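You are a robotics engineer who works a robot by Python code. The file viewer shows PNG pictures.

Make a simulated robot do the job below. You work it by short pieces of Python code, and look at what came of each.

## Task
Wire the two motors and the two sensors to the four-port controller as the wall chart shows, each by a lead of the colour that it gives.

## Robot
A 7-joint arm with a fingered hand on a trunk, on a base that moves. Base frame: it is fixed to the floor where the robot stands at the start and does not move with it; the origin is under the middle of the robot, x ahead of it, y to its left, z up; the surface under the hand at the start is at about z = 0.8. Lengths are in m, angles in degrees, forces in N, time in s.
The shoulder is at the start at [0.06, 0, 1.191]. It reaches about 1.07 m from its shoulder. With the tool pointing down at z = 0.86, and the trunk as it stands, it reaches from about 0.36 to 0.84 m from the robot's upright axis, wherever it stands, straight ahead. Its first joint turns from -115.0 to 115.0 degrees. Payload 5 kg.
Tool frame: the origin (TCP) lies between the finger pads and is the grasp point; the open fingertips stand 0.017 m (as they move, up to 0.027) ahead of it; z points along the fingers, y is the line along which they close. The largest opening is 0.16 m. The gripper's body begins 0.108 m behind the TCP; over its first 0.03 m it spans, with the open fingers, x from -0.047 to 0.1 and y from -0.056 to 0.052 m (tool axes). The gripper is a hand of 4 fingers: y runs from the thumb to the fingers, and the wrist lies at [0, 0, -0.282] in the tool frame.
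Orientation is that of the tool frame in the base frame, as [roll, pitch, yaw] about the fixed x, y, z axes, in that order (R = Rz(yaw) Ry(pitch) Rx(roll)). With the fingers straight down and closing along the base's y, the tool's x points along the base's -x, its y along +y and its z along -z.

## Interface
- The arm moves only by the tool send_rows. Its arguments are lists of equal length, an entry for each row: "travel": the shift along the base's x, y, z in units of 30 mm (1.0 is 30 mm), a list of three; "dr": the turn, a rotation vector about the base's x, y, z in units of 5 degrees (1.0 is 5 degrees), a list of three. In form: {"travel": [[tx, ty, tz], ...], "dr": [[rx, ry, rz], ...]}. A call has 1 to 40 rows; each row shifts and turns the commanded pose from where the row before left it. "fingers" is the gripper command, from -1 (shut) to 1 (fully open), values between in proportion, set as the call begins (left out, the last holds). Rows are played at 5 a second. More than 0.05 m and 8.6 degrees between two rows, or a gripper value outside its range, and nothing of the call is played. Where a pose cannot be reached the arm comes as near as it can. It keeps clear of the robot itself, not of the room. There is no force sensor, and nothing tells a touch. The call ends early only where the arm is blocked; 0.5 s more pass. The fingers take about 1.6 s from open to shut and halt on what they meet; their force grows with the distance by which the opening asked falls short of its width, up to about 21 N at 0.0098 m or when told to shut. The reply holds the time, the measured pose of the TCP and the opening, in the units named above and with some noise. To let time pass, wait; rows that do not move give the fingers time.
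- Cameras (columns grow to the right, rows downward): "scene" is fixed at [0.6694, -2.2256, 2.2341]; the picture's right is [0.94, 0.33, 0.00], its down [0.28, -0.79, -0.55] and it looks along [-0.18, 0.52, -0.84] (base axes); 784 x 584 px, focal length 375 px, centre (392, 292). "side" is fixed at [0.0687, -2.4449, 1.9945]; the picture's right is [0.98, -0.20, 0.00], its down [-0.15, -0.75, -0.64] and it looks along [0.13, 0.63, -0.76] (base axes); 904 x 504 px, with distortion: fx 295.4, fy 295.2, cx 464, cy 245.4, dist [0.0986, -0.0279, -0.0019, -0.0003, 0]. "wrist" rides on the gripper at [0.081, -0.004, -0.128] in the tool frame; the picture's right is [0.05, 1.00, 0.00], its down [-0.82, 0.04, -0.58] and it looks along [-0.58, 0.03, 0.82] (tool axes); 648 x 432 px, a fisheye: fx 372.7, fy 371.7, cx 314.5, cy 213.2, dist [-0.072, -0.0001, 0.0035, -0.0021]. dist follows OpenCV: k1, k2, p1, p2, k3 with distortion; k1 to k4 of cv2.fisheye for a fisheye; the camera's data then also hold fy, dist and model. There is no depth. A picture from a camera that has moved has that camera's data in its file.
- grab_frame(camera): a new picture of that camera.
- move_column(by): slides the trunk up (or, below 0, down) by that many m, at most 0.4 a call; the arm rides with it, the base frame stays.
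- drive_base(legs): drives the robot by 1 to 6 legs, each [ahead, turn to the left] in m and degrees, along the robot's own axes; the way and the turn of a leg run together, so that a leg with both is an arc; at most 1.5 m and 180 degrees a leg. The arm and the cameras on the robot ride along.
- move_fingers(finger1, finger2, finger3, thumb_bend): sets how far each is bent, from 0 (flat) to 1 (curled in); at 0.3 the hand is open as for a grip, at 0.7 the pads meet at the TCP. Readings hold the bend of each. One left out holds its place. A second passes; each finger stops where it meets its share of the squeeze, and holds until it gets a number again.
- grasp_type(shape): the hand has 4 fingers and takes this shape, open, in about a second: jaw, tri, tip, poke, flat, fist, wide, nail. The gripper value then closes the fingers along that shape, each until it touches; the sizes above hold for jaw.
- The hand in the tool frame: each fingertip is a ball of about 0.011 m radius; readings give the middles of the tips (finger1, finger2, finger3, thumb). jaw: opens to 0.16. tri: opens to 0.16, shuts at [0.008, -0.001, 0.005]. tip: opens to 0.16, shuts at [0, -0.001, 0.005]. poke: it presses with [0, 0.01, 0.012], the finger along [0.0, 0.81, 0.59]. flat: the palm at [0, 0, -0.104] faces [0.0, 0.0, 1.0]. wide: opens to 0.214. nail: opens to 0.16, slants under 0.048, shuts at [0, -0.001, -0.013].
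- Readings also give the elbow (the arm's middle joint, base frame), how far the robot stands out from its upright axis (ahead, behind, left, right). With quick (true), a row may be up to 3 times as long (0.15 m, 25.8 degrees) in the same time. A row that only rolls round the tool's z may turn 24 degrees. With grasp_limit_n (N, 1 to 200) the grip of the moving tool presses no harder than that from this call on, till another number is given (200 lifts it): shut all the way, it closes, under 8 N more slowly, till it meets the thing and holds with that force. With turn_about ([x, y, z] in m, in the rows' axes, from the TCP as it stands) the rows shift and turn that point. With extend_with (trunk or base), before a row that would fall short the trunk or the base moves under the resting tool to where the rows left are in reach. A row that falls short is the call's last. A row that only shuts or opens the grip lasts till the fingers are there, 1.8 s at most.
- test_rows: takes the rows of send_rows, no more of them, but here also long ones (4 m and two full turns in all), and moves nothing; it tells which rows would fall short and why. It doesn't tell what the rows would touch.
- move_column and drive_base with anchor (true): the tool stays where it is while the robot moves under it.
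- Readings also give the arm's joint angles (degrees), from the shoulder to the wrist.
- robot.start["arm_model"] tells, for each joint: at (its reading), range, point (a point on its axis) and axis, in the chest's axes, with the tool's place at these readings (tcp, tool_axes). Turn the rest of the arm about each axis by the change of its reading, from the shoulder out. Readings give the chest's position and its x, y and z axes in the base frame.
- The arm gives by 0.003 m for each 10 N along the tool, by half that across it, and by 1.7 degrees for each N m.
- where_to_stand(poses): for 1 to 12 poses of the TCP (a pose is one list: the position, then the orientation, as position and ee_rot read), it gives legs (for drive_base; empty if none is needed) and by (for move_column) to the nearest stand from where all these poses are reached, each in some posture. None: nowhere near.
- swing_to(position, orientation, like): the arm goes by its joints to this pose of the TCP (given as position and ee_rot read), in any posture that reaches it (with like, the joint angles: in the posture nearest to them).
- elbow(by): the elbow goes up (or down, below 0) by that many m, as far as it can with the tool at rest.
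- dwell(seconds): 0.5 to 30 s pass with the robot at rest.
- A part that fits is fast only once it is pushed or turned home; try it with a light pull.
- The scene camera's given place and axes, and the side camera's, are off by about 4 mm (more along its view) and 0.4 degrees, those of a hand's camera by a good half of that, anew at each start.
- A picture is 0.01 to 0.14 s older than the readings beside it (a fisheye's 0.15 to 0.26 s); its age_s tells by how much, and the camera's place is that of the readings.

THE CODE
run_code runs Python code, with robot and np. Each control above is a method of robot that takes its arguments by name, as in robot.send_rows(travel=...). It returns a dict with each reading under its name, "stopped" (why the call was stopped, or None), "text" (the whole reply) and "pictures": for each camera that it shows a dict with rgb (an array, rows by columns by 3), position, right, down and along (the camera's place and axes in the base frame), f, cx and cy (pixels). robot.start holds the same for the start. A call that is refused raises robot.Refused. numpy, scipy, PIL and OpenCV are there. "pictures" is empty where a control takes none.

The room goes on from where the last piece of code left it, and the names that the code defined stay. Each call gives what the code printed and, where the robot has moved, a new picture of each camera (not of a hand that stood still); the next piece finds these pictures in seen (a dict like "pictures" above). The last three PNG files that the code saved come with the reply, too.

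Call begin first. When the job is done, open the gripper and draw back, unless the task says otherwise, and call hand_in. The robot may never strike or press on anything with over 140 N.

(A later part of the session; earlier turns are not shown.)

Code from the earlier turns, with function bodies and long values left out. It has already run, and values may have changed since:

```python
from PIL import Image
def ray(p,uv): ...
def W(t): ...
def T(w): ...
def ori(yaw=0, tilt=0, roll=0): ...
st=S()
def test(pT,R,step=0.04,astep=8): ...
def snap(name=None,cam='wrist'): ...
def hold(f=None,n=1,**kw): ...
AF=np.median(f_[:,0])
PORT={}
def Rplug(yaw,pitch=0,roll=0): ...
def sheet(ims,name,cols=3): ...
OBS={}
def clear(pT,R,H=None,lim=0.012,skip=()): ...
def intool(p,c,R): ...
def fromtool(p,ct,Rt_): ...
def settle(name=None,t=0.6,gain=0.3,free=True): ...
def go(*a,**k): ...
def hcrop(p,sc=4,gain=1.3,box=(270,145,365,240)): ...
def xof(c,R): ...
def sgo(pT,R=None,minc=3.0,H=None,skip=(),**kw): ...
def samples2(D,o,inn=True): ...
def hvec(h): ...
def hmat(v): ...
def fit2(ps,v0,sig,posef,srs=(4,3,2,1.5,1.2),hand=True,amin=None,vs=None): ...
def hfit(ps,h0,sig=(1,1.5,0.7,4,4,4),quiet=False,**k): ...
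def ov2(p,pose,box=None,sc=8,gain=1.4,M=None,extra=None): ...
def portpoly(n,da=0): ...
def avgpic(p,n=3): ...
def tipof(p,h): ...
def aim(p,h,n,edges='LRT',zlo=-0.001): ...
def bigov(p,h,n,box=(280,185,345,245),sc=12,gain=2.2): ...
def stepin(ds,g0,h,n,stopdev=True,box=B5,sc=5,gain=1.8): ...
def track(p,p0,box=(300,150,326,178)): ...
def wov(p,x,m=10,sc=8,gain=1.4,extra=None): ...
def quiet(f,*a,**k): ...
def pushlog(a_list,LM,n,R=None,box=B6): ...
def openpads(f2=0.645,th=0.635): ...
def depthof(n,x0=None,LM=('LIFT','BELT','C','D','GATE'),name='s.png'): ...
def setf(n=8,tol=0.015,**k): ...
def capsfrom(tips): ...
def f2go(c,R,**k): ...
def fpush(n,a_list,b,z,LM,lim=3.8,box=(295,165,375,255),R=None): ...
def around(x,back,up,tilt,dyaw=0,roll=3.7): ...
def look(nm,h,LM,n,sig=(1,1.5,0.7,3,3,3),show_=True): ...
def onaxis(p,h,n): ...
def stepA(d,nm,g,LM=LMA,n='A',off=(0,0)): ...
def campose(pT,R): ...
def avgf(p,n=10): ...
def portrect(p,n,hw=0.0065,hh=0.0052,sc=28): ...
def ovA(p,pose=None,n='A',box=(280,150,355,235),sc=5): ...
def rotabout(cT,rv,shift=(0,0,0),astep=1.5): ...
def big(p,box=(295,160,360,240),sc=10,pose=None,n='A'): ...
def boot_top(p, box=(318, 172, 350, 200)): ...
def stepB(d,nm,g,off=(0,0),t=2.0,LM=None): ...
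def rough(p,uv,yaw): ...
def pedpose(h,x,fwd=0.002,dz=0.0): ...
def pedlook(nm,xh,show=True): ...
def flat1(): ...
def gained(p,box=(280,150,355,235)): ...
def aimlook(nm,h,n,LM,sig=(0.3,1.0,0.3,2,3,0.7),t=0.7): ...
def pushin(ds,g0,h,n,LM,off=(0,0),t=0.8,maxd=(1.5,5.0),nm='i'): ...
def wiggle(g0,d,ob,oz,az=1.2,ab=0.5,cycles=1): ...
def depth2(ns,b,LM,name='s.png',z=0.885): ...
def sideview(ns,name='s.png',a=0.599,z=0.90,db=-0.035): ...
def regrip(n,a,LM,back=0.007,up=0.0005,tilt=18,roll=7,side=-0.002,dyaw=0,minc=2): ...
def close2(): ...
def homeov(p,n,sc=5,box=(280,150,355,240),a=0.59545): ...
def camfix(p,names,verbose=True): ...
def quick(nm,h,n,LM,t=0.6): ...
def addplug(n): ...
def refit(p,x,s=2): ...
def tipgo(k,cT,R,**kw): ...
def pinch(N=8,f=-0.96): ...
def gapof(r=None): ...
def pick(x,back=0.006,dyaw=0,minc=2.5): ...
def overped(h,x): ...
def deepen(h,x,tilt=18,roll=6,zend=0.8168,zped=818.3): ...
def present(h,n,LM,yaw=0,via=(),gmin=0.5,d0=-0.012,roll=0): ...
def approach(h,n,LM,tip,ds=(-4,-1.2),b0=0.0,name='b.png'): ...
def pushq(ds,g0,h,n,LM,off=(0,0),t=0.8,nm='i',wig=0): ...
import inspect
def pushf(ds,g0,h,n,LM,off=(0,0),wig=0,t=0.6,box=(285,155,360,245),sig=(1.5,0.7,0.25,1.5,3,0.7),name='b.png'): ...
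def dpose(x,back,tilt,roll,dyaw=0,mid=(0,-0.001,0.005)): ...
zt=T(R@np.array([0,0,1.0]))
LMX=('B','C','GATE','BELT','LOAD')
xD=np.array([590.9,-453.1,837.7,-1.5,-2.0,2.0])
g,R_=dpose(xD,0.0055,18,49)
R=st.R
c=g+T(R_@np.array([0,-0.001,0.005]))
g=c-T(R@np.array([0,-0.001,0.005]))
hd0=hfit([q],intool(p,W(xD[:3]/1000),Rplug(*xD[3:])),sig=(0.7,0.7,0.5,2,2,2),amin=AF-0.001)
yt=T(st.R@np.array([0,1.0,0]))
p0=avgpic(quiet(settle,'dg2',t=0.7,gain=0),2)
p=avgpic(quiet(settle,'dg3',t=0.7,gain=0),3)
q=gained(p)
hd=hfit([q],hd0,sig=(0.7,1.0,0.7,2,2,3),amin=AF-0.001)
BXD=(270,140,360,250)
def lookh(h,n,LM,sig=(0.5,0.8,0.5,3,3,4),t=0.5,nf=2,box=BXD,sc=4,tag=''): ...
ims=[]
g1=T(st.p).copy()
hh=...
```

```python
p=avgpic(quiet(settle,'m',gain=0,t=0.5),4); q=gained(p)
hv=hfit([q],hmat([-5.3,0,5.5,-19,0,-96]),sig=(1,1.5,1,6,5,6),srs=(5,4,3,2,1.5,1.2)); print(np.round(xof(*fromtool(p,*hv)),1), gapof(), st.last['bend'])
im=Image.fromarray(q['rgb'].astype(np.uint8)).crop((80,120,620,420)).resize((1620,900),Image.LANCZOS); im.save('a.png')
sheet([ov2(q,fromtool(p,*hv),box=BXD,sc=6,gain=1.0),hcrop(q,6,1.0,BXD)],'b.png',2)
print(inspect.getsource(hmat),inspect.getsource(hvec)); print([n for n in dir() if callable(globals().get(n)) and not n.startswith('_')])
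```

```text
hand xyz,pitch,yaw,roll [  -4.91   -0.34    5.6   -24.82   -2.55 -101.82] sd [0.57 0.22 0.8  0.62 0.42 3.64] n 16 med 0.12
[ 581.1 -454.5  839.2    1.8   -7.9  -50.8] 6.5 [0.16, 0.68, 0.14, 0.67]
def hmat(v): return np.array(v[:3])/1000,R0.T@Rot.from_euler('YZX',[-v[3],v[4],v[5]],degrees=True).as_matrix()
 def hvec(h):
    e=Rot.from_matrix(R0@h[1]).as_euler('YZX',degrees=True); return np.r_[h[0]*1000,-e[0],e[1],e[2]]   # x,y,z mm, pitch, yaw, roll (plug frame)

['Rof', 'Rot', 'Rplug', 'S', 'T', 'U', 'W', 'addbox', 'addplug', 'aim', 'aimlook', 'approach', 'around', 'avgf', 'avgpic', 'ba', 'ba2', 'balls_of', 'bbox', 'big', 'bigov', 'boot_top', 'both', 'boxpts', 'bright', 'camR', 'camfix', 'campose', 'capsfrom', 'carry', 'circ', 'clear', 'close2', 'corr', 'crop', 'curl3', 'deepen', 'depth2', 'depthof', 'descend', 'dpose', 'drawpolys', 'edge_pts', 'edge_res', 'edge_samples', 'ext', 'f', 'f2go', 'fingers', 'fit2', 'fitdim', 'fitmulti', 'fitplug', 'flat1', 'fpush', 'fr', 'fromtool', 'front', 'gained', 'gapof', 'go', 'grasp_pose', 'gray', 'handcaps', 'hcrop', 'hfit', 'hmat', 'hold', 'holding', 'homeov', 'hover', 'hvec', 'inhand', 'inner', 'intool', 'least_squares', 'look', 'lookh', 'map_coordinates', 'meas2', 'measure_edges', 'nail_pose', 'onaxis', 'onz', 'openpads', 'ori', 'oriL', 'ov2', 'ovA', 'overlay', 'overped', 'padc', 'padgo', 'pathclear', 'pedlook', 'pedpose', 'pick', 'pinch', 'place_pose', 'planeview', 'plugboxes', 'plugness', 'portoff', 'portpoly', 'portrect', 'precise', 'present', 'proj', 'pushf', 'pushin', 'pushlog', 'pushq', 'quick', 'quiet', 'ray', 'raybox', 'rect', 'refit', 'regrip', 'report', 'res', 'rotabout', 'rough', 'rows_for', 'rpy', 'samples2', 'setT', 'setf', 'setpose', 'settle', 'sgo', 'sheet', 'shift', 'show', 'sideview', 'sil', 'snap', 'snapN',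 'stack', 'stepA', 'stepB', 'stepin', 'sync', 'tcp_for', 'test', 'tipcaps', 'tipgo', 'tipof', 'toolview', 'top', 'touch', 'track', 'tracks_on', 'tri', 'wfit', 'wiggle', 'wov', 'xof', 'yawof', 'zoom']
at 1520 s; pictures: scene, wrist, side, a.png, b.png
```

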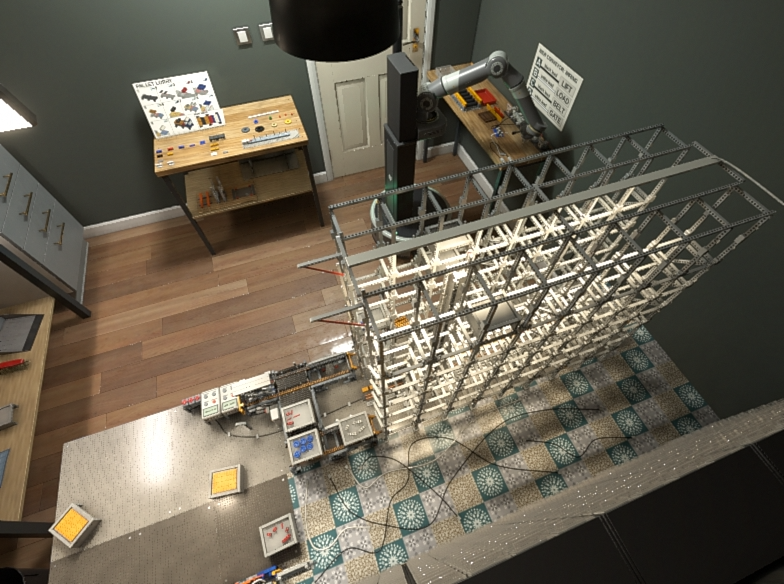

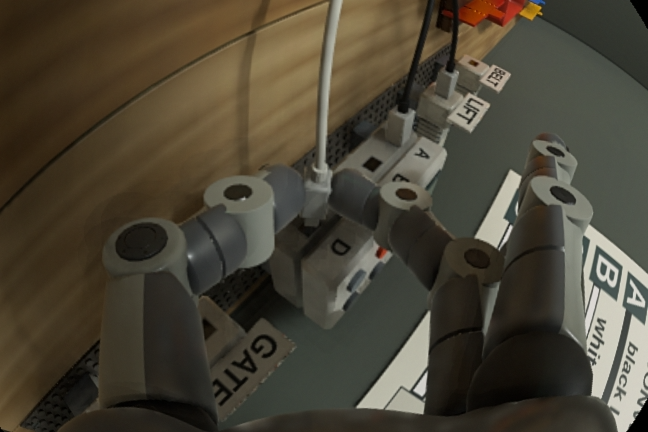

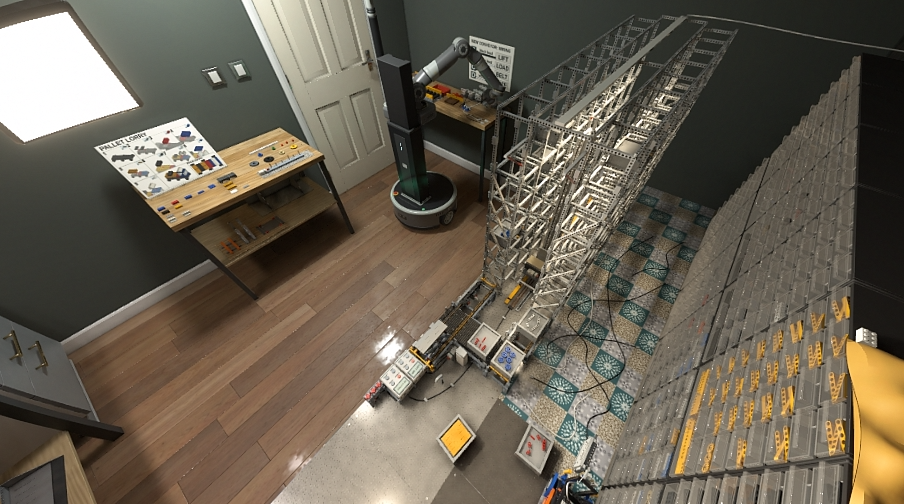

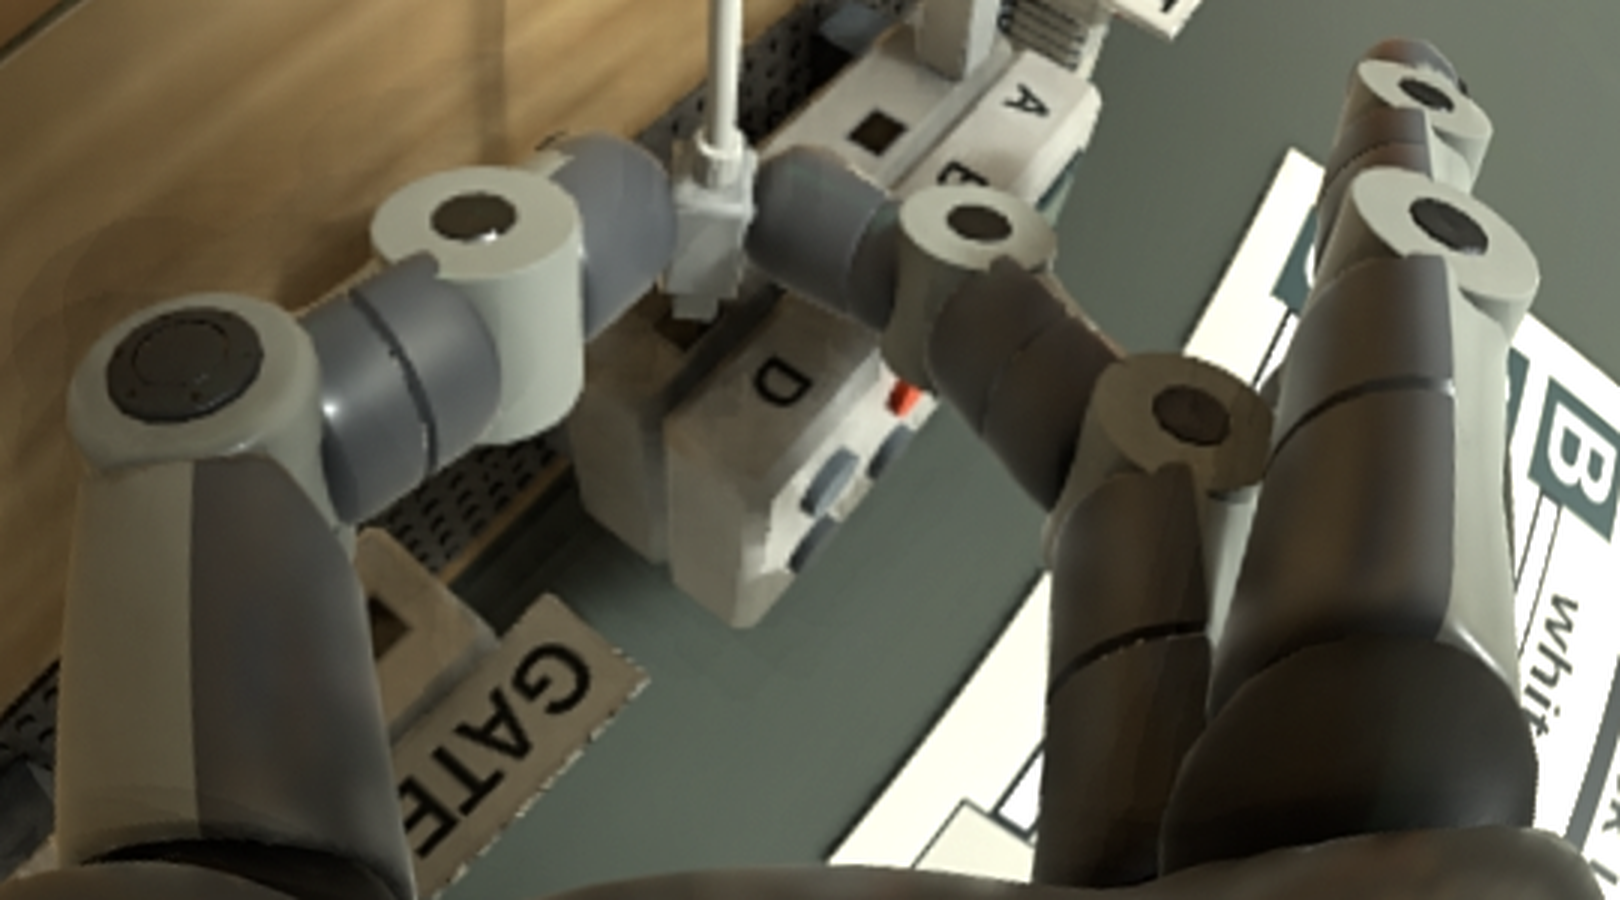

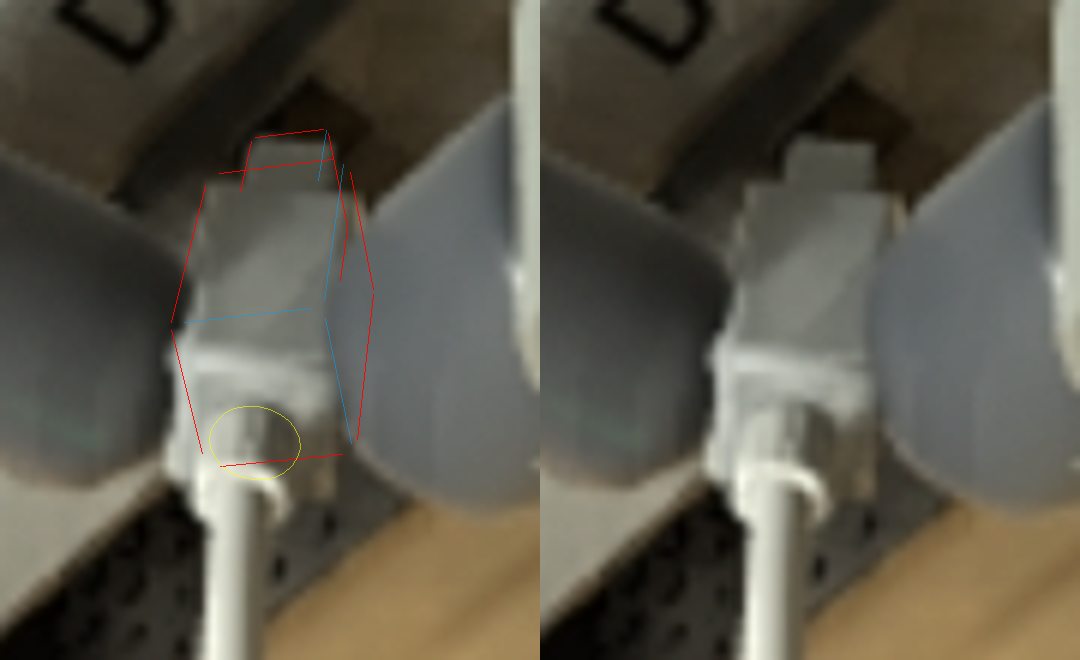

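```python
def toolpt(p,uv,x):
    d=p['Rt'].T@ray(p,np.array(uv,float)); o=p['Rt'].T@(p['position']-p['tcp']); t=(x-o[0])/d[0]; return np.round((o+t*d)*1000,1)
for nm,uv,xs in (('thIP',(237.7,192.0),(0.012,0.014,0.016)),('thMCP',(141.7,241.7),(0.014,0.016,0.018)),('f2DIP',(406,194),(0.010,0.012,0.014)),('f2PIP',(477.3,257.7),(0.011,0.013,0.015)),('f1DIP',(556,151),(0.040,0.042,0.044)),('f1PIP',(563.3,194.7),(0.041,0.043,0.045))):
    print(nm,[list(toolpt(p,uv,x)) for x in xs])
print(st.last['fingertips'])
# rim points for radii
for nm,uvs,x in (('thIP',[(80+372/3,120+228/3),(80+580/3,120+215/3),(80+475/3,120+168/3),(80+480/3,120+277/3)],0.014),('thMCP',[(80+70/3,120+400/3),(80+320/3,120+370/3),(80+195/3,120+293/3)],0.015),('f2DIP',[(80+900/3,120+215/3),(80+1056/3,120+245/3),(80+970/3,120+186/3)],0.012)):
    print(nm,[list(toolpt(p,uv,x)[1:]) for uv in uvs])
for v in ([-4,0,7.5,-19,0,-88],[-3,0,7,-15,0,-92]):
    hv=hfit([q],hmat(v),sig=(1,1.5,1,6,5,6),srs=(5,4,3,2,1.5,1.2)); print(np.round(xof(*fromtool(p,*hv)),1))
sheet([ov2(q,fromtool(p,*hv),box=BXD,sc=6,gain=1.0)],'b.png',1)
```

```text
thIP [[np.float64(12.0), np.float64(-28.4), np.float64(-18.4)], [np.float64(14.0), np.float64(-27.7), np.float64(-21.5)], [np.float64(16.0), np.float64(-27.1), np.float64(-24.7)]]
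thMCP [[np.float64(14.0), np.float64(-53.5), np.float64(-51.1)], [np.float64(16.0), np.float64(-52.1), np.float64(-53.3)], [np.float64(18.0), np.float64(-50.7), np.float64(-55.6)]]
f2DIP [[np.float64(10.0), np.float64(34.7), np.float64(-11.5)], [np.float64(12.0), np.float64(33.6), np.float64(-14.8)], [np.float64(14.0), np.float64(32.5), np.float64(-18.0)]]
f2PIP [[np.float64(11.0), np.float64(51.4), np.float64(-49.4)], [np.float64(13.0), np.float64(49.8), np.float64(-51.6)], [np.float64(15.0), np.float64(48.2), np.float64(-53.8)]]
f1DIP [[np.float64(40.0), np.float64(92.5), np.float64(-20.4)], [np.float64(42.0), np.float64(87.9), np.float64(-25.5)], [np.float64(44.0), np.float64(83.4), np.float64(-30.6)]]
f1PIP [[np.float64(41.0), np.float64(69.6), np.float64(-56.3)], [np.float64(43.0), np.float64(66.0), np.float64(-59.8)], [np.float64(45.0), np.float64(62.5), np.float64(-63.3)]]
[[0.0303, 0.1058, 0.0001], [-0.0002, 0.0146, 0.0055], [-0.03, 0.1089, -0.0023], [0.0, -0.0159, 0.003]]
thIP [[np.float64(-39.3), np.float64(-24.8)], [np.float64(-15.2), np.float64(-20.5)], [np.float64(-29.4), np.float64(-10.3)], [np.float64(-24.9), np.float64(-33.6)]]
thMCP [[np.float64(-64.0), np.float64(-58.9)], [np.float64(-38.1), np.float64(-51.5)], [np.float64(-56.2), np.float64(-40.2)]]
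f2DIP [[np.float64(23.6), np.float64(-14.1)], [np.float64(43.0), np.float64(-19.2)], [np.float64(34.5), np.float64(-5.8)]]
hand xyz,pitch,yaw,roll [ -3.78   0.4    7.03 -19.98  -3.35 -94.66] sd [0.54 0.08 0.79 0.5  0.37 1.68] n 28 med 0.26
[ 580.5 -452.7  838.7   -2.5   -5.4  -43.9]
hand xyz,pitch,yaw,roll [ -3.22   0.35   6.35 -19.93  -2.56 -90.46] sd [0.53 0.06 0.77 0.5  0.31 1.09] n 30 med 0.28
[ 579.8 -453.1  839.    -2.    -4.8  -39.6]
at 1520 s; pictures: b.png
```

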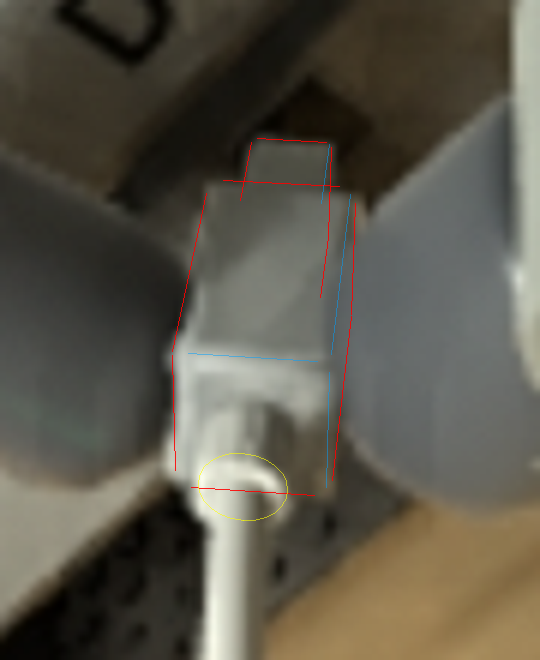

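```python
def caps2(f2,th,tips=None):
    # f2: tip,DIP,PIP (y,z in m) ; th: tip,IP,MCP
    t=np.array(st.last['fingertips'] if tips is None else tips)
    C={'f2':[([0,*f2[0]],0.011),([0,*f2[1]],0.0115),([0,*f2[2]],0.0125),([0,0.045,-0.11],0.014)],
       'th':[([0,*th[0]],0.012),([0,*th[1]],0.0125),([0,*th[2]],0.014),([0,-0.04,-0.115],0.016)],
       'palm':[([-0.025,0,-0.135],0.031),([0.03,0,-0.135],0.031),([0.081,-0.004,-0.128],0.022)],'palm2':[([0,-0.03,-0.135],0.035),([0,0.03,-0.135],0.035)],'arm':[([0,0,-0.15],0.045),([0,0,-0.30],0.06)]}
    for nm,x,k in [('f1',0.03,0),('f3',-0.03,2)]: C[nm]=[([x,t[k,1],t[k,2]],0.0115),([x,0.045,-0.11],0.014)]
    pts=[];rs=[];ns=[]
    for n,c in C.items():
        for (p0,r0),(p1,r1) in zip(c[:-1],c[1:]):
            k=int(np.ceil(np.linalg.norm(np.subtract(p1,p0))/0.003))
            for t_ in np.linspace(0,1,k+1): pts.append(np.array(p0)*(1-t_)+np.array(p1)*t_); rs.append(r0*(1-t_)+r1*t_); ns.append(n)
    return np.array(pts),np.array(rs),np.array(ns)
HV=caps2([(-0.003,-0.008),(0.022,-0.020),(0.049,-0.049)],[(-0.0316,0.004),(-0.0395,-0.022),(-0.0595,-0.056)])
mid=np.array([0,-0.0171,-0.002])
for n in 'BCD':
  for ps in (-15,-20,-30):
    R=ori(ps,0,68); c=np.r_[0.5895,PORT[n][1:]]; g=c-T(R@mid)
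    print(n,ps,clear(g,R,HV,lim=0.02))
R=ori(-20,0,68); g=np.r_[0.5895,PORT['B'][1:]]-T(R@mid); print(test(g,R)[:600])
for k in ('roller','axle','cradle','GATE','GATElab','plate'): print(k,np.round(OBS[k][0],3),np.round(OBS[k][1],3))
print(robot.start['arm_model'].keys() if isinstance(robot.start['arm_model'],dict) else type(robot.start['arm_model']))
```

```text
B -15 {'th/table': 1.7, 'th/plate': 12.6, 'f2/ctrl': 5.8, 'th/ctrl': 4.7, 'palm2/GATE': 19.4, 'palm2/GATElab': 15.3, 'arm/GATElab': 15.6, 'palm/GATElab': 4.5, 'palm/GATEbody': 15.3, 'f2/plA': 12.8, 'th/plA': 11.3, 'f2/btA': 17.4, 'th/btA': 16.0}
B -20 {'th/table': 1.7, 'th/plate': 12.6, 'f2/ctrl': 5.9, 'th/ctrl': 4.7, 'palm/GATElab': 12.1, 'f2/plA': 12.8, 'th/plA': 11.3, 'f2/btA': 17.4, 'th/btA': 16.0}
B -30 {'th/table': 1.7, 'th/plate': 12.6, 'f2/ctrl': 5.9, 'th/ctrl': 4.7, 'f2/plA': 12.7, 'th/plA': 11.3, 'f2/btA': 17.4, 'th/btA': 16.0}
C -15 {'th/table': 1.8, 'th/plate': 12.7, 'f2/ctrl': 5.8, 'th/ctrl': 4.7, 'f2/buttons': 19.5, 'th/buttons': 18.5, 'palm2/GATElab': 15.3, 'arm/GATElab': 15.6, 'palm/GATElab': 4.5, 'palm/GATEbody': 15.5, 'palm/LOADlab': 16.3}
C -20 {'th/table': 1.8, 'th/plate': 12.7, 'f2/ctrl': 5.9, 'th/ctrl': 4.7, 'f2/buttons': 19.6, 'th/buttons': 18.5, 'palm/GATElab': 12.1}
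C -30 {'th/table': 1.8, 'th/plate': 12.6, 'f2/ctrl': 5.9, 'th/ctrl': 4.7, 'f2/buttons': 19.6, 'th/buttons': 18.4}
D -15 {'th/table': 1.8, 'th/plate': 12.7, 'f2/ctrl': 5.8, 'th/ctrl': 4.7, 'f2/buttons': 19.5, 'th/buttons': 18.5, 'th/GATE': 18.0, 'palm/GATElab': 10.9, 'palm2/LOADlab': 15.3, 'arm/LOADlab': 15.6, 'palm/LOADlab': 4.7, 'palm/LOADbody': 16.9}
D -20 {'th/table': 1.8, 'th/plate': 12.7, 'f2/ctrl': 5.9, 'th/ctrl': 4.7, 'f2/buttons': 19.6, 'th/buttons': 18.5, 'palm/GATElab': 17.1, 'palm/LOADlab': 12.4}
D -30 {'th/table': 1.8, 'th/plate': 12.7, 'f2/ctrl': 5.9, 'th/ctrl': 4.7, 'f2/buttons': 19.6, 'th/buttons': 18.4}
every row is in reach
fingertips at the last pose, as now bent (base frame): [[0.664, 0.1, 0.95], [0.701, 0.084, 0.863], [0.721, 0.12, 0.953], [0.706, 0.07, 0.836]]
roller [ 0.462 -0.374  0.817] [0.012 0.048 0.017]
axle [ 0.462 -0.374  0.822] [0.003 0.061 0.004]
cradle [ 0.462 -0.376  0.809] [0.022 0.038 0.009]
GATE [ 0.618 -0.526  0.826] [0.012 0.013 0.026]
GATElab [ 0.609 -0.526  0.864] [0.002 0.024 0.012]
plate [ 0.65  -0.412  0.803] [0.04  0.238 0.003]
dict_keys(['at', 'range', 'point', 'axis', 'slides', 'tcp', 'tool_axes'])
at 1520 s; pictures: scene, wrist, side
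```

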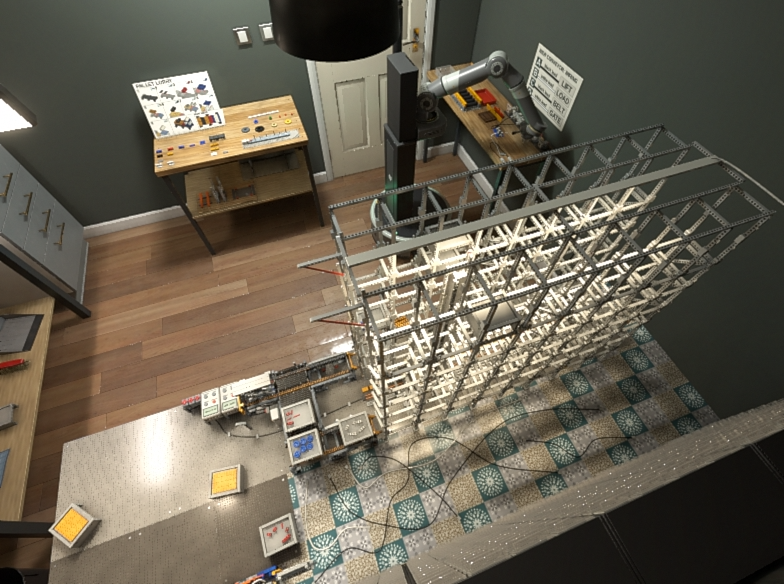

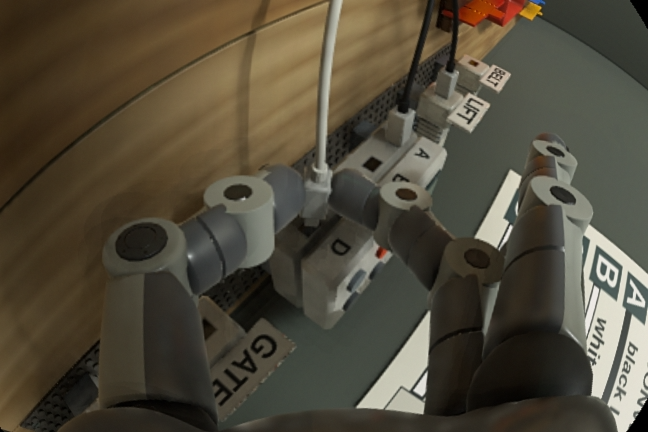

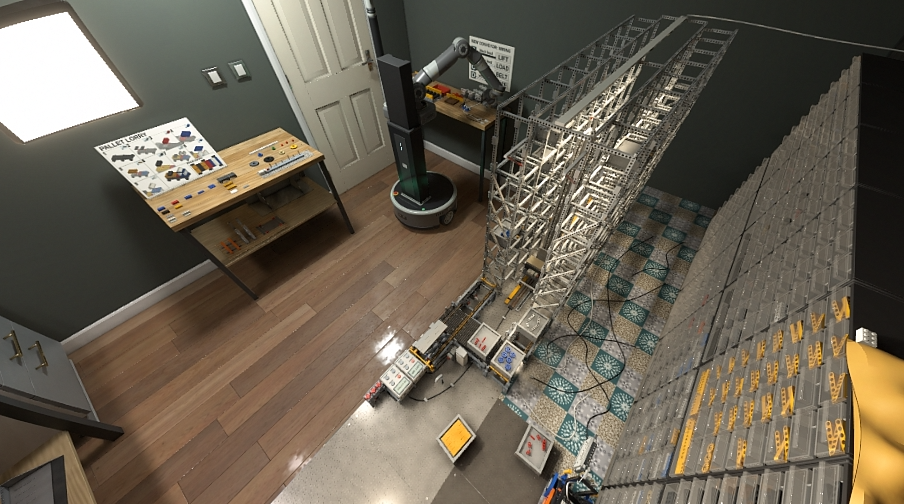

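```python
hv=hmat([-3.4,0.35,6.6,-19.9,-2.8,-92])
sgo(T(st.p)+[-0.025,0,0.003],step=0.005,minc=2)
def tp(r=None):
    r=r or st.last; t=np.array(r['fingertips'])*1000; d=t[1]-t[3]
    return 'f2 %s th %s dist %.1f ang %.1f bend %s'%(np.round(t[1,1:],1),np.round(t[3,1:],1),np.hypot(d[1],d[2]),np.degrees(np.arctan2(d[2],d[1])),r['bend'])
print(tp()); ims=[hcrop(gained(snap()),4,1.0,(250,140,360,250))]
st.last=robot.move_fingers(finger2=0.9,thumb_bend=0.685); print(tp())
st.last=robot.move_fingers(finger2=0.9); print(tp())
ims.append(hcrop(gained(snap()),4,1.0,(250,140,360,250))); sheet(ims,'a.png',3)
```

```text
f2 [14.6  5.5] th [-15.9   3. ] dist 30.6 ang 4.7 bend [0.16, 0.68, 0.14, 0.67]
f2 [14.6  5.5] th [-16.6   4.9] dist 31.2 ang 1.1 bend [0.16, 0.68, 0.14, 0.69]
f2 [14.   5.3] th [-19.1   2.5] dist 33.2 ang 4.8 bend [0.16, 0.69, 0.14, 0.66]
at 1524 s; pictures: scene, wrist, side, a.png
```

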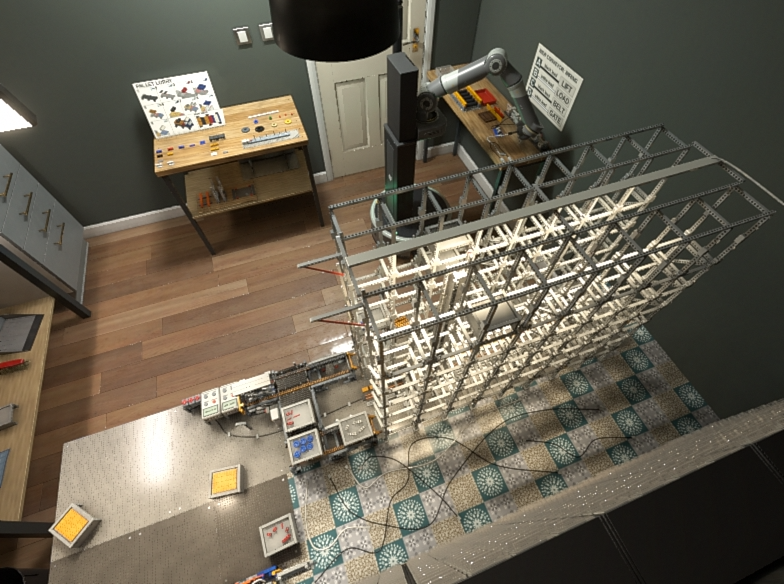

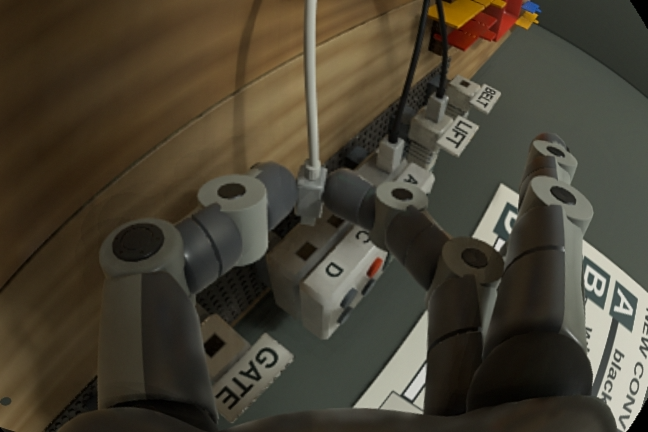

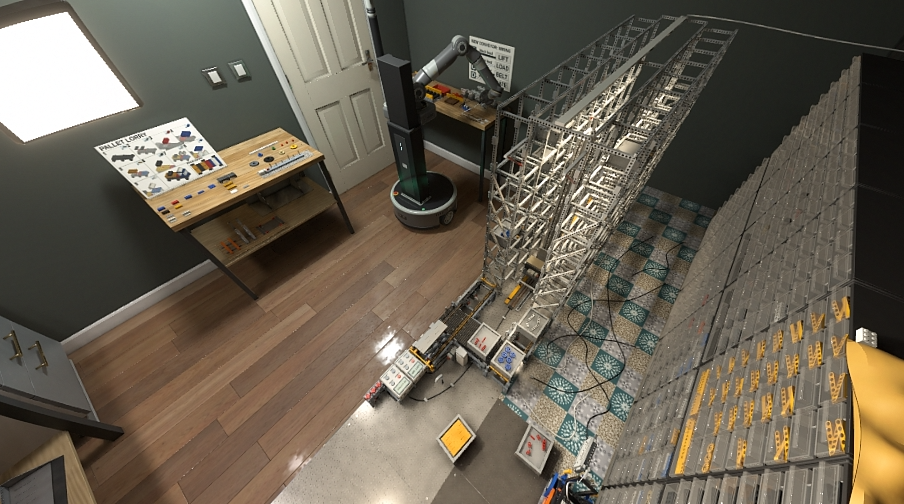

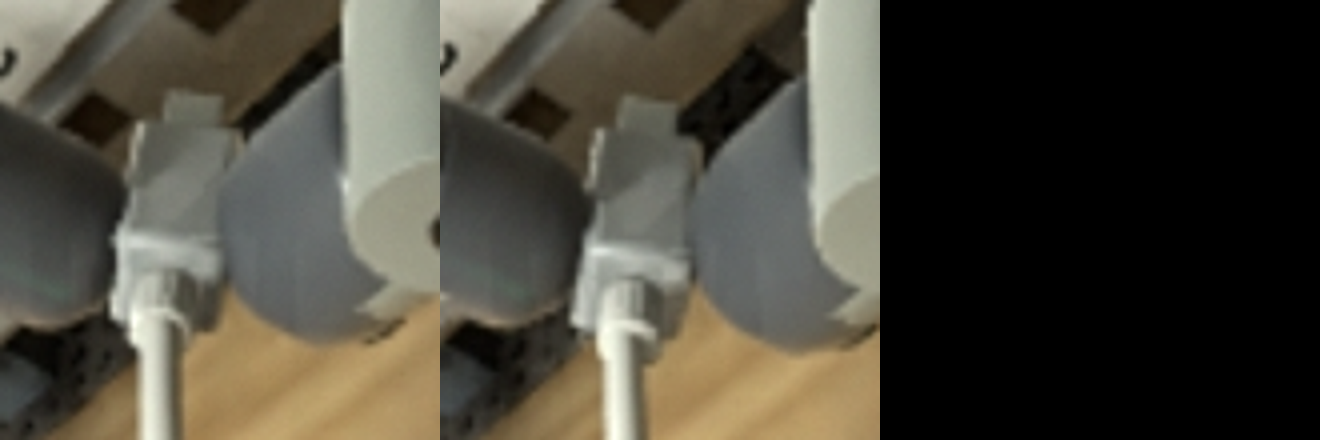

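```python
ims=[]
for k in range(3):
    st.last=robot.move_fingers(finger2=0.9); print(tp()); ims.append(hcrop(gained(snap()),4,1.0,(250,140,360,250)))
print(st.last['text'][:900])
sheet(ims,'b.png',3)
```

```text
f2 [13.9  6.3] th [-17.    4.6] dist 30.9 ang 3.1 bend [0.16, 0.68, 0.14, 0.69]
f2 [13.9  6.3] th [-18.3   3.9] dist 32.3 ang 4.3 bend [0.16, 0.69, 0.14, 0.67]
f2 [15.7  5.3] th [-15.7   4.9] dist 31.4 ang 0.7 bend [0.16, 0.68, 0.14, 0.69]
clock: 1526.4
position: [0.7148, -0.0047, 0.8443]
ee_rot: [127.9, 9.2, -156.7]
grip_width: 0.1114
shape: fingers
bend: [0.16, 0.68, 0.14, 0.69]
fingertips: [[0.0303, 0.1058, 0.0001], [-0.0007, 0.0157, 0.0053], [-0.03, 0.1089, -0.0023], [0.0005, -0.0157, 0.0049]]
joint angles: [30.0, 51.4, -9.6, 91.8, -91.8, -85.8, 50.1]
elbow: [0.5051, -0.2023, 1.3023]
trunk travel left (down, up): [-0.7, 0.29]
robot x, y, heading: [0.1387, -0.299, 41.0]
stands out: [0.678, 0.302, 0.345, 0.423]
chest position: [0.1372, -0.2987, 1.091]
chest axes: [[0.7577, 0.6526, -0.0001], [-0.6526, 0.7577, 0.0001], [0.0001, 0.0, 1.0]]
at 1526 s; pictures: scene, wrist, side, b.png
```

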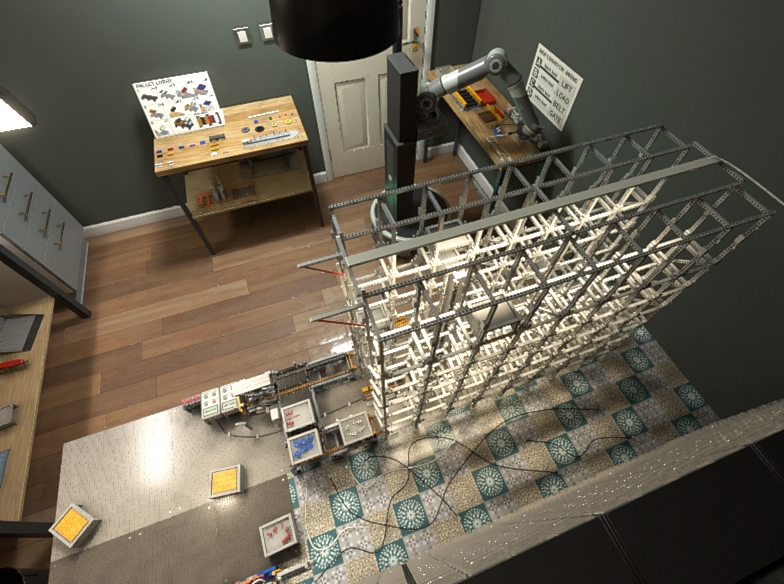

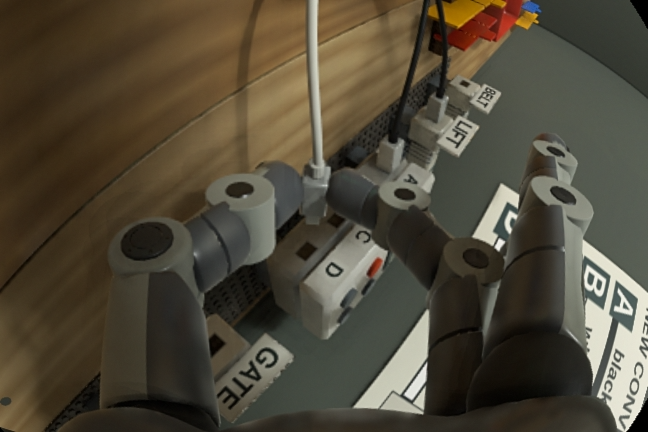

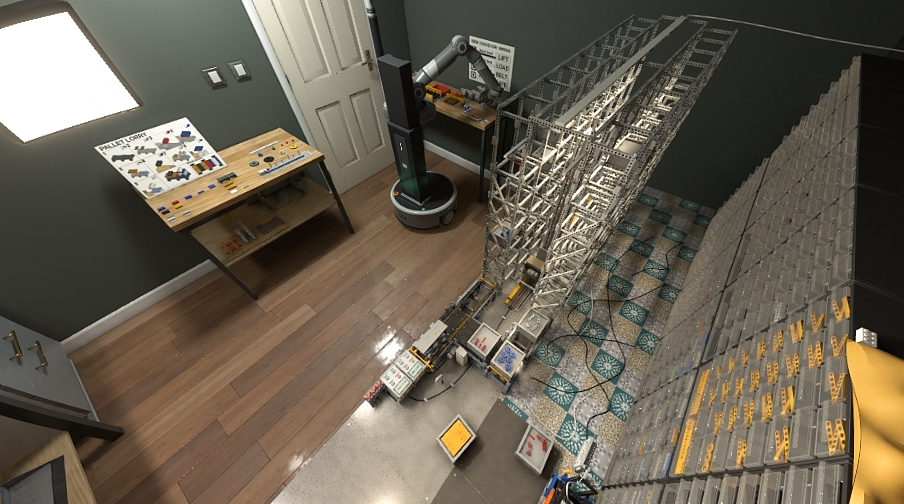

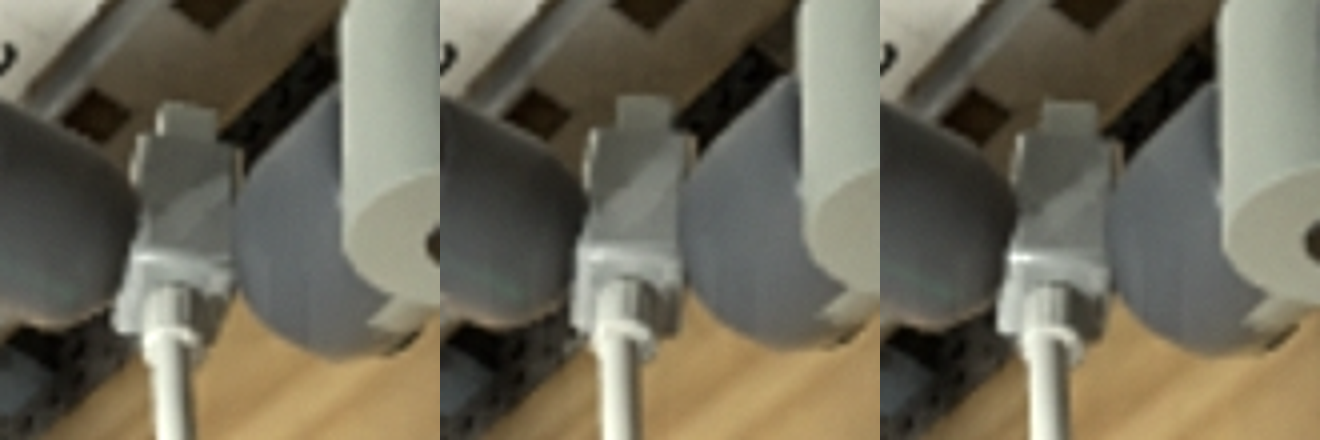

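```python
ims=[]
st.last=robot.move_fingers(finger2=0.70); print(tp())
hold(None,1,grasp_limit_n=200); print(tp())
for k in range(3):
    st.last=robot.dwell(seconds=0.5); print(tp()); ims.append(hcrop(gained(snap()),4,1.0,(250,140,360,250)))
sheet(ims,'a.png',3)
```

```text
f2 [12.9  6.5] th [-18.2   3.4] dist 31.3 ang 5.7 bend [0.16, 0.68, 0.14, 0.67]
f2 [12.7  7. ] th [-18.9   5. ] dist 31.7 ang 3.6 bend [0.11, 0.69, 0.12, 0.68]
f2 [12.9  7.2] th [-17.    3.9] dist 30.1 ang 6.3 bend [0.11, 0.68, 0.1, 0.68]
f2 [12.9  7.2] th [-17.    3.9] dist 30.1 ang 6.3 bend [0.11, 0.68, 0.1, 0.68]
f2 [12.9  7.2] th [-17.    3.9] dist 30.1 ang 6.3 bend [0.11, 0.68, 0.1, 0.68]
at 1529 s; pictures: scene, wrist, side, a.png
```

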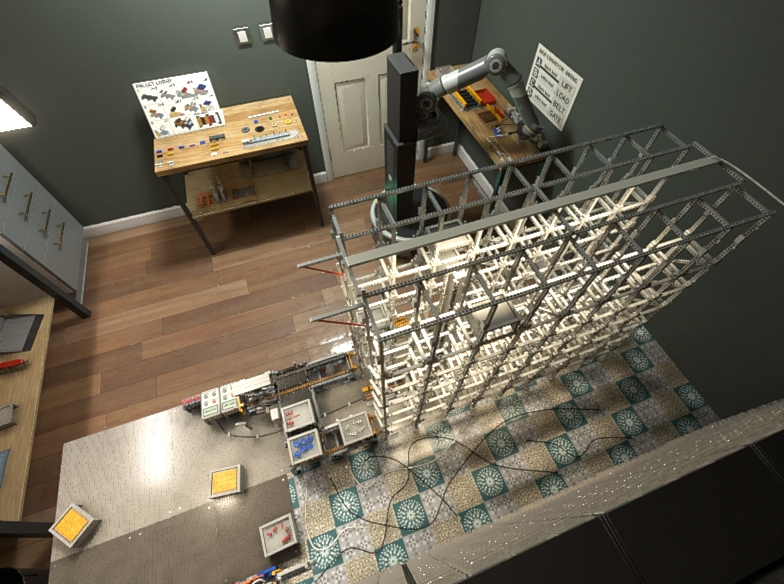

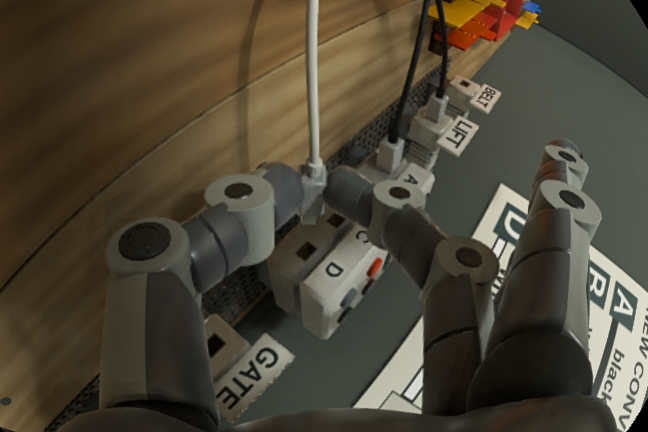

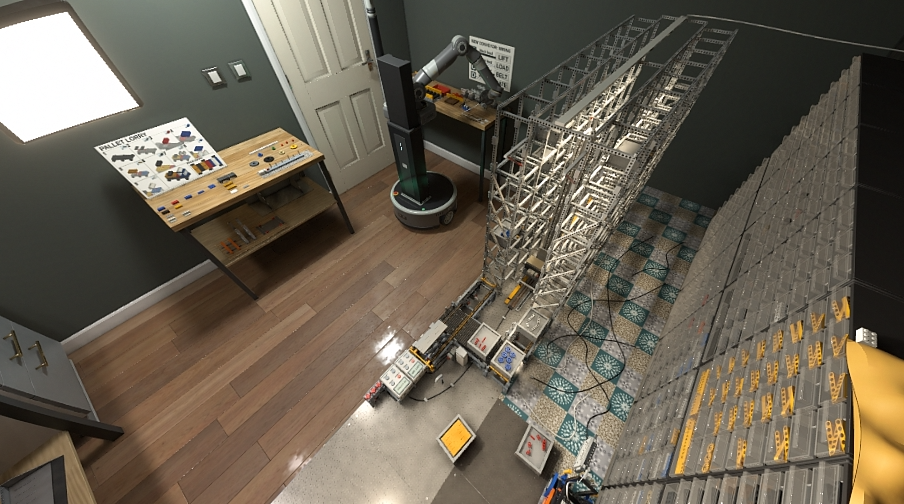

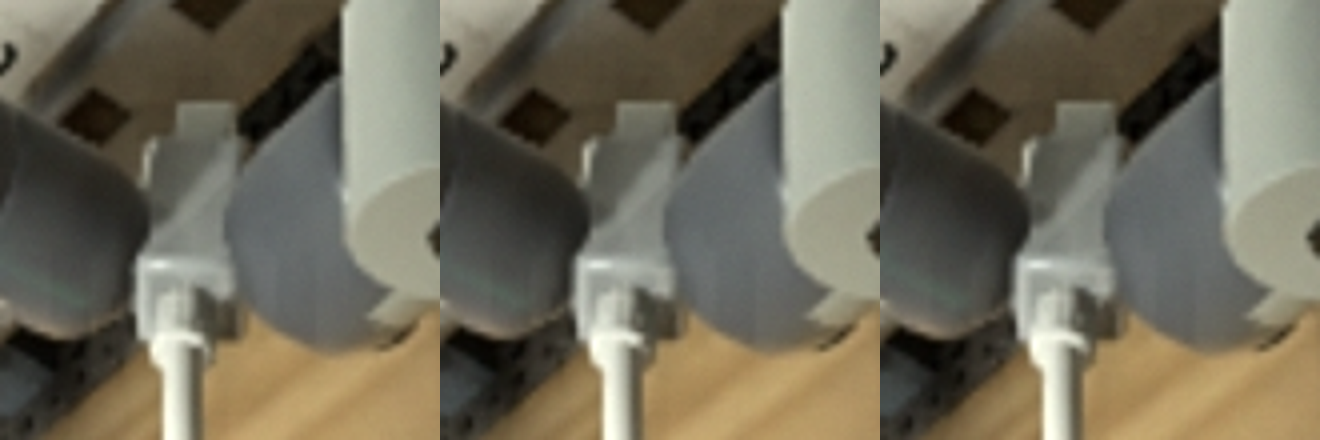

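```python
FB={'f2':0.70,'th':0.685}
def pstate():
    t=np.array(st.last['fingertips'])*1000; d=t[1]-t[3]; return np.hypot(d[1],d[2]),np.degrees(np.arctan2(d[2],d[1]))
def walk(target,nmax=12,dd=30.3,box=(225,140,345,260),every=2):
    ims=[]
    for k in range(nmax):
        d,a=pstate()
        if a<=target and d<dd+0.4: break
        if d>dd: FB['f2']+=0.008; st.last=robot.move_fingers(finger2=round(FB['f2'],4))
        else: FB['th']-=0.007; st.last=robot.move_fingers(thumb_bend=round(FB['th'],4))
        print({k_:round(v,3) for k_,v in FB.items()},tp())
        if k%every==every-1: ims.append(hcrop(gained(snap()),3,1.0,box))
        if pstate()[0]<27: print('LOST?'); break
    return ims
ims=walk(-8,nmax=8); sheet(ims,'b.png',4)
```

```text
{'f2': 0.7, 'th': 0.678} f2 [8.8 4.4] th [-22.3   4.5] dist 31.1 ang -0.2 bend [0.11, 0.71, 0.0, 0.65]
{'f2': 0.708, 'th': 0.678} f2 [9.8 7. ] th [-22.3   4.5] dist 32.2 ang 4.5 bend [0.11, 0.7, 0.0, 0.65]
{'f2': 0.716, 'th': 0.678} f2 [12.5  6.1] th [-17.5   6.2] dist 30.0 ang -0.2 bend [0.11, 0.69, 0.0, 0.69]
{'f2': 0.716, 'th': 0.671} f2 [11.3  5.8] th [-22.6   5.1] dist 33.9 ang 1.2 bend [0.11, 0.7, 0.0, 0.66]
{'f2': 0.724, 'th': 0.671} f2 [7.7 5. ] th [-21.7   6.3] dist 29.4 ang -2.5 bend [0.11, 0.71, 0.0, 0.67]
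{'f2': 0.724, 'th': 0.664} f2 [8.2 4.3] th [-23.5   7.4] dist 31.9 ang -5.6 bend [0.07, 0.71, 0.0, 0.67]
{'f2': 0.732, 'th': 0.664} f2 [2.4 0.3] th [-28.    6.6] dist 31.0 ang -11.7 bend [0.07, 0.74, 0.0, 0.65]
{'f2': 0.74, 'th': 0.664} f2 [2.6 0.9] th [-27.1   7.2] dist 30.4 ang -12.0 bend [0.06, 0.74, 0.0, 0.65]
at 1538 s; pictures: scene, wrist, side, b.png
```

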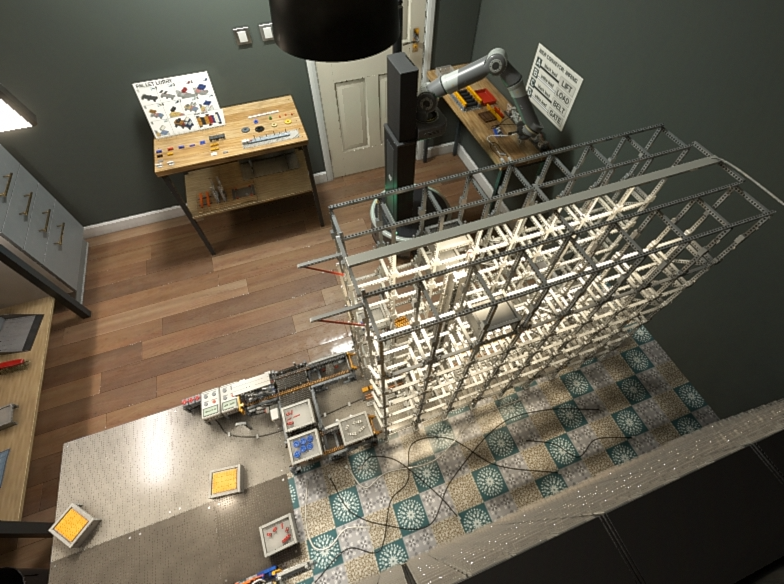

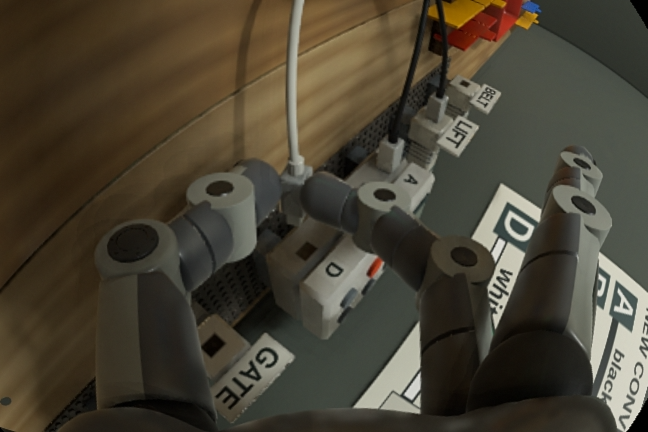

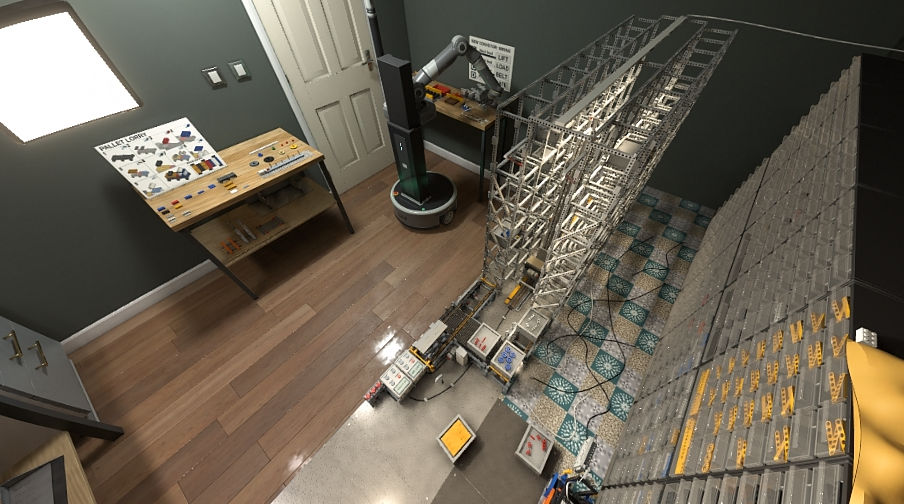

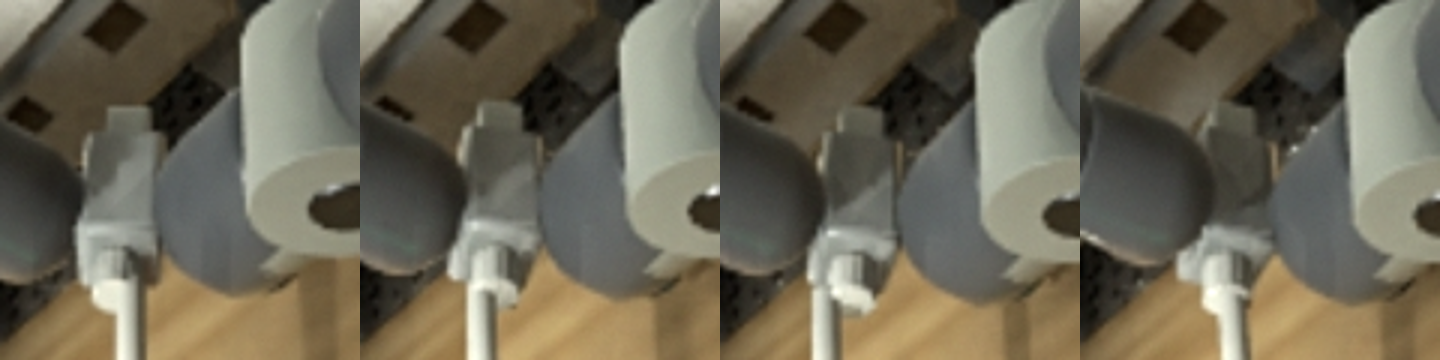

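```python
BXV=(245,140,345,250)
for k in range(3):
    st.last=robot.dwell(seconds=0.5); print(tp())
p=avgpic(quiet(settle,'m',gain=0,t=0.5),3); q=gained(p); print(tp())
best=None
for v in ([-3,-13,7,-18,0,-70],[-3,-13,7,-18,-6,-60],[-3,-13,7,-18,6,-60],[-3,-13,7,-18,0,-45]):
    hh=hfit([q],hmat(v),sig=(1.5,1.5,1.5,6,6,8),srs=(5,4,3,2,1.5,1.2)); sc_=fit2.n/(fit2.med+0.1)
    if best is None or sc_>best[0]: best=(sc_,hh)
hv=best[1]; print(np.round(xof(*fromtool(p,*hv)),1))
sheet([ov2(q,fromtool(p,*hv),box=BXV,sc=6,gain=1.0),hcrop(q,6,1.0,BXV)],'a.png',2)
```

```text
f2 [2.6 0.9] th [-27.1   7.2] dist 30.4 ang -12.0 bend [0.05, 0.74, 0.0, 0.65]
f2 [2.6 0.9] th [-27.1   7.2] dist 30.4 ang -12.0 bend [0.05, 0.74, 0.0, 0.65]
f2 [2.6 0.9] th [-27.1   7.2] dist 30.4 ang -12.0 bend [0.05, 0.74, 0.0, 0.65]
f2 [2.6 0.9] th [-27.1   7.2] dist 30.4 ang -12.0 bend [0.05, 0.74, 0.0, 0.65]
hand xyz,pitch,yaw,roll [ -2.81 -13.32   7.48 -24.73  -3.19 -65.45] sd [0.79 0.17 1.22 1.17 0.59 3.87] n 13 med 0.1
hand xyz,pitch,yaw,roll [ -3.49 -13.92   6.67 -19.49  -6.19 -47.21] sd [0.77 0.13 1.18 0.77 0.44 2.85] n 18 med 0.14
hand xyz,pitch,yaw,roll [ -2.96 -11.01   7.54 -16.29   8.74 -73.72] sd [0.69 0.08 1.11 0.81 0.41 2.24] n 17 med 0.37
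hand xyz,pitch,yaw,roll [ -4.48 -12.     7.02 -14.87   2.62 -34.35] sd [0.78 0.1  1.17 0.84 0.39 2.83] n 16 med 0.14
[ 554.7 -461.6  830.2   -4.7   -7.7    3.6]
at 1540 s; pictures: scene, wrist, side, a.png
```

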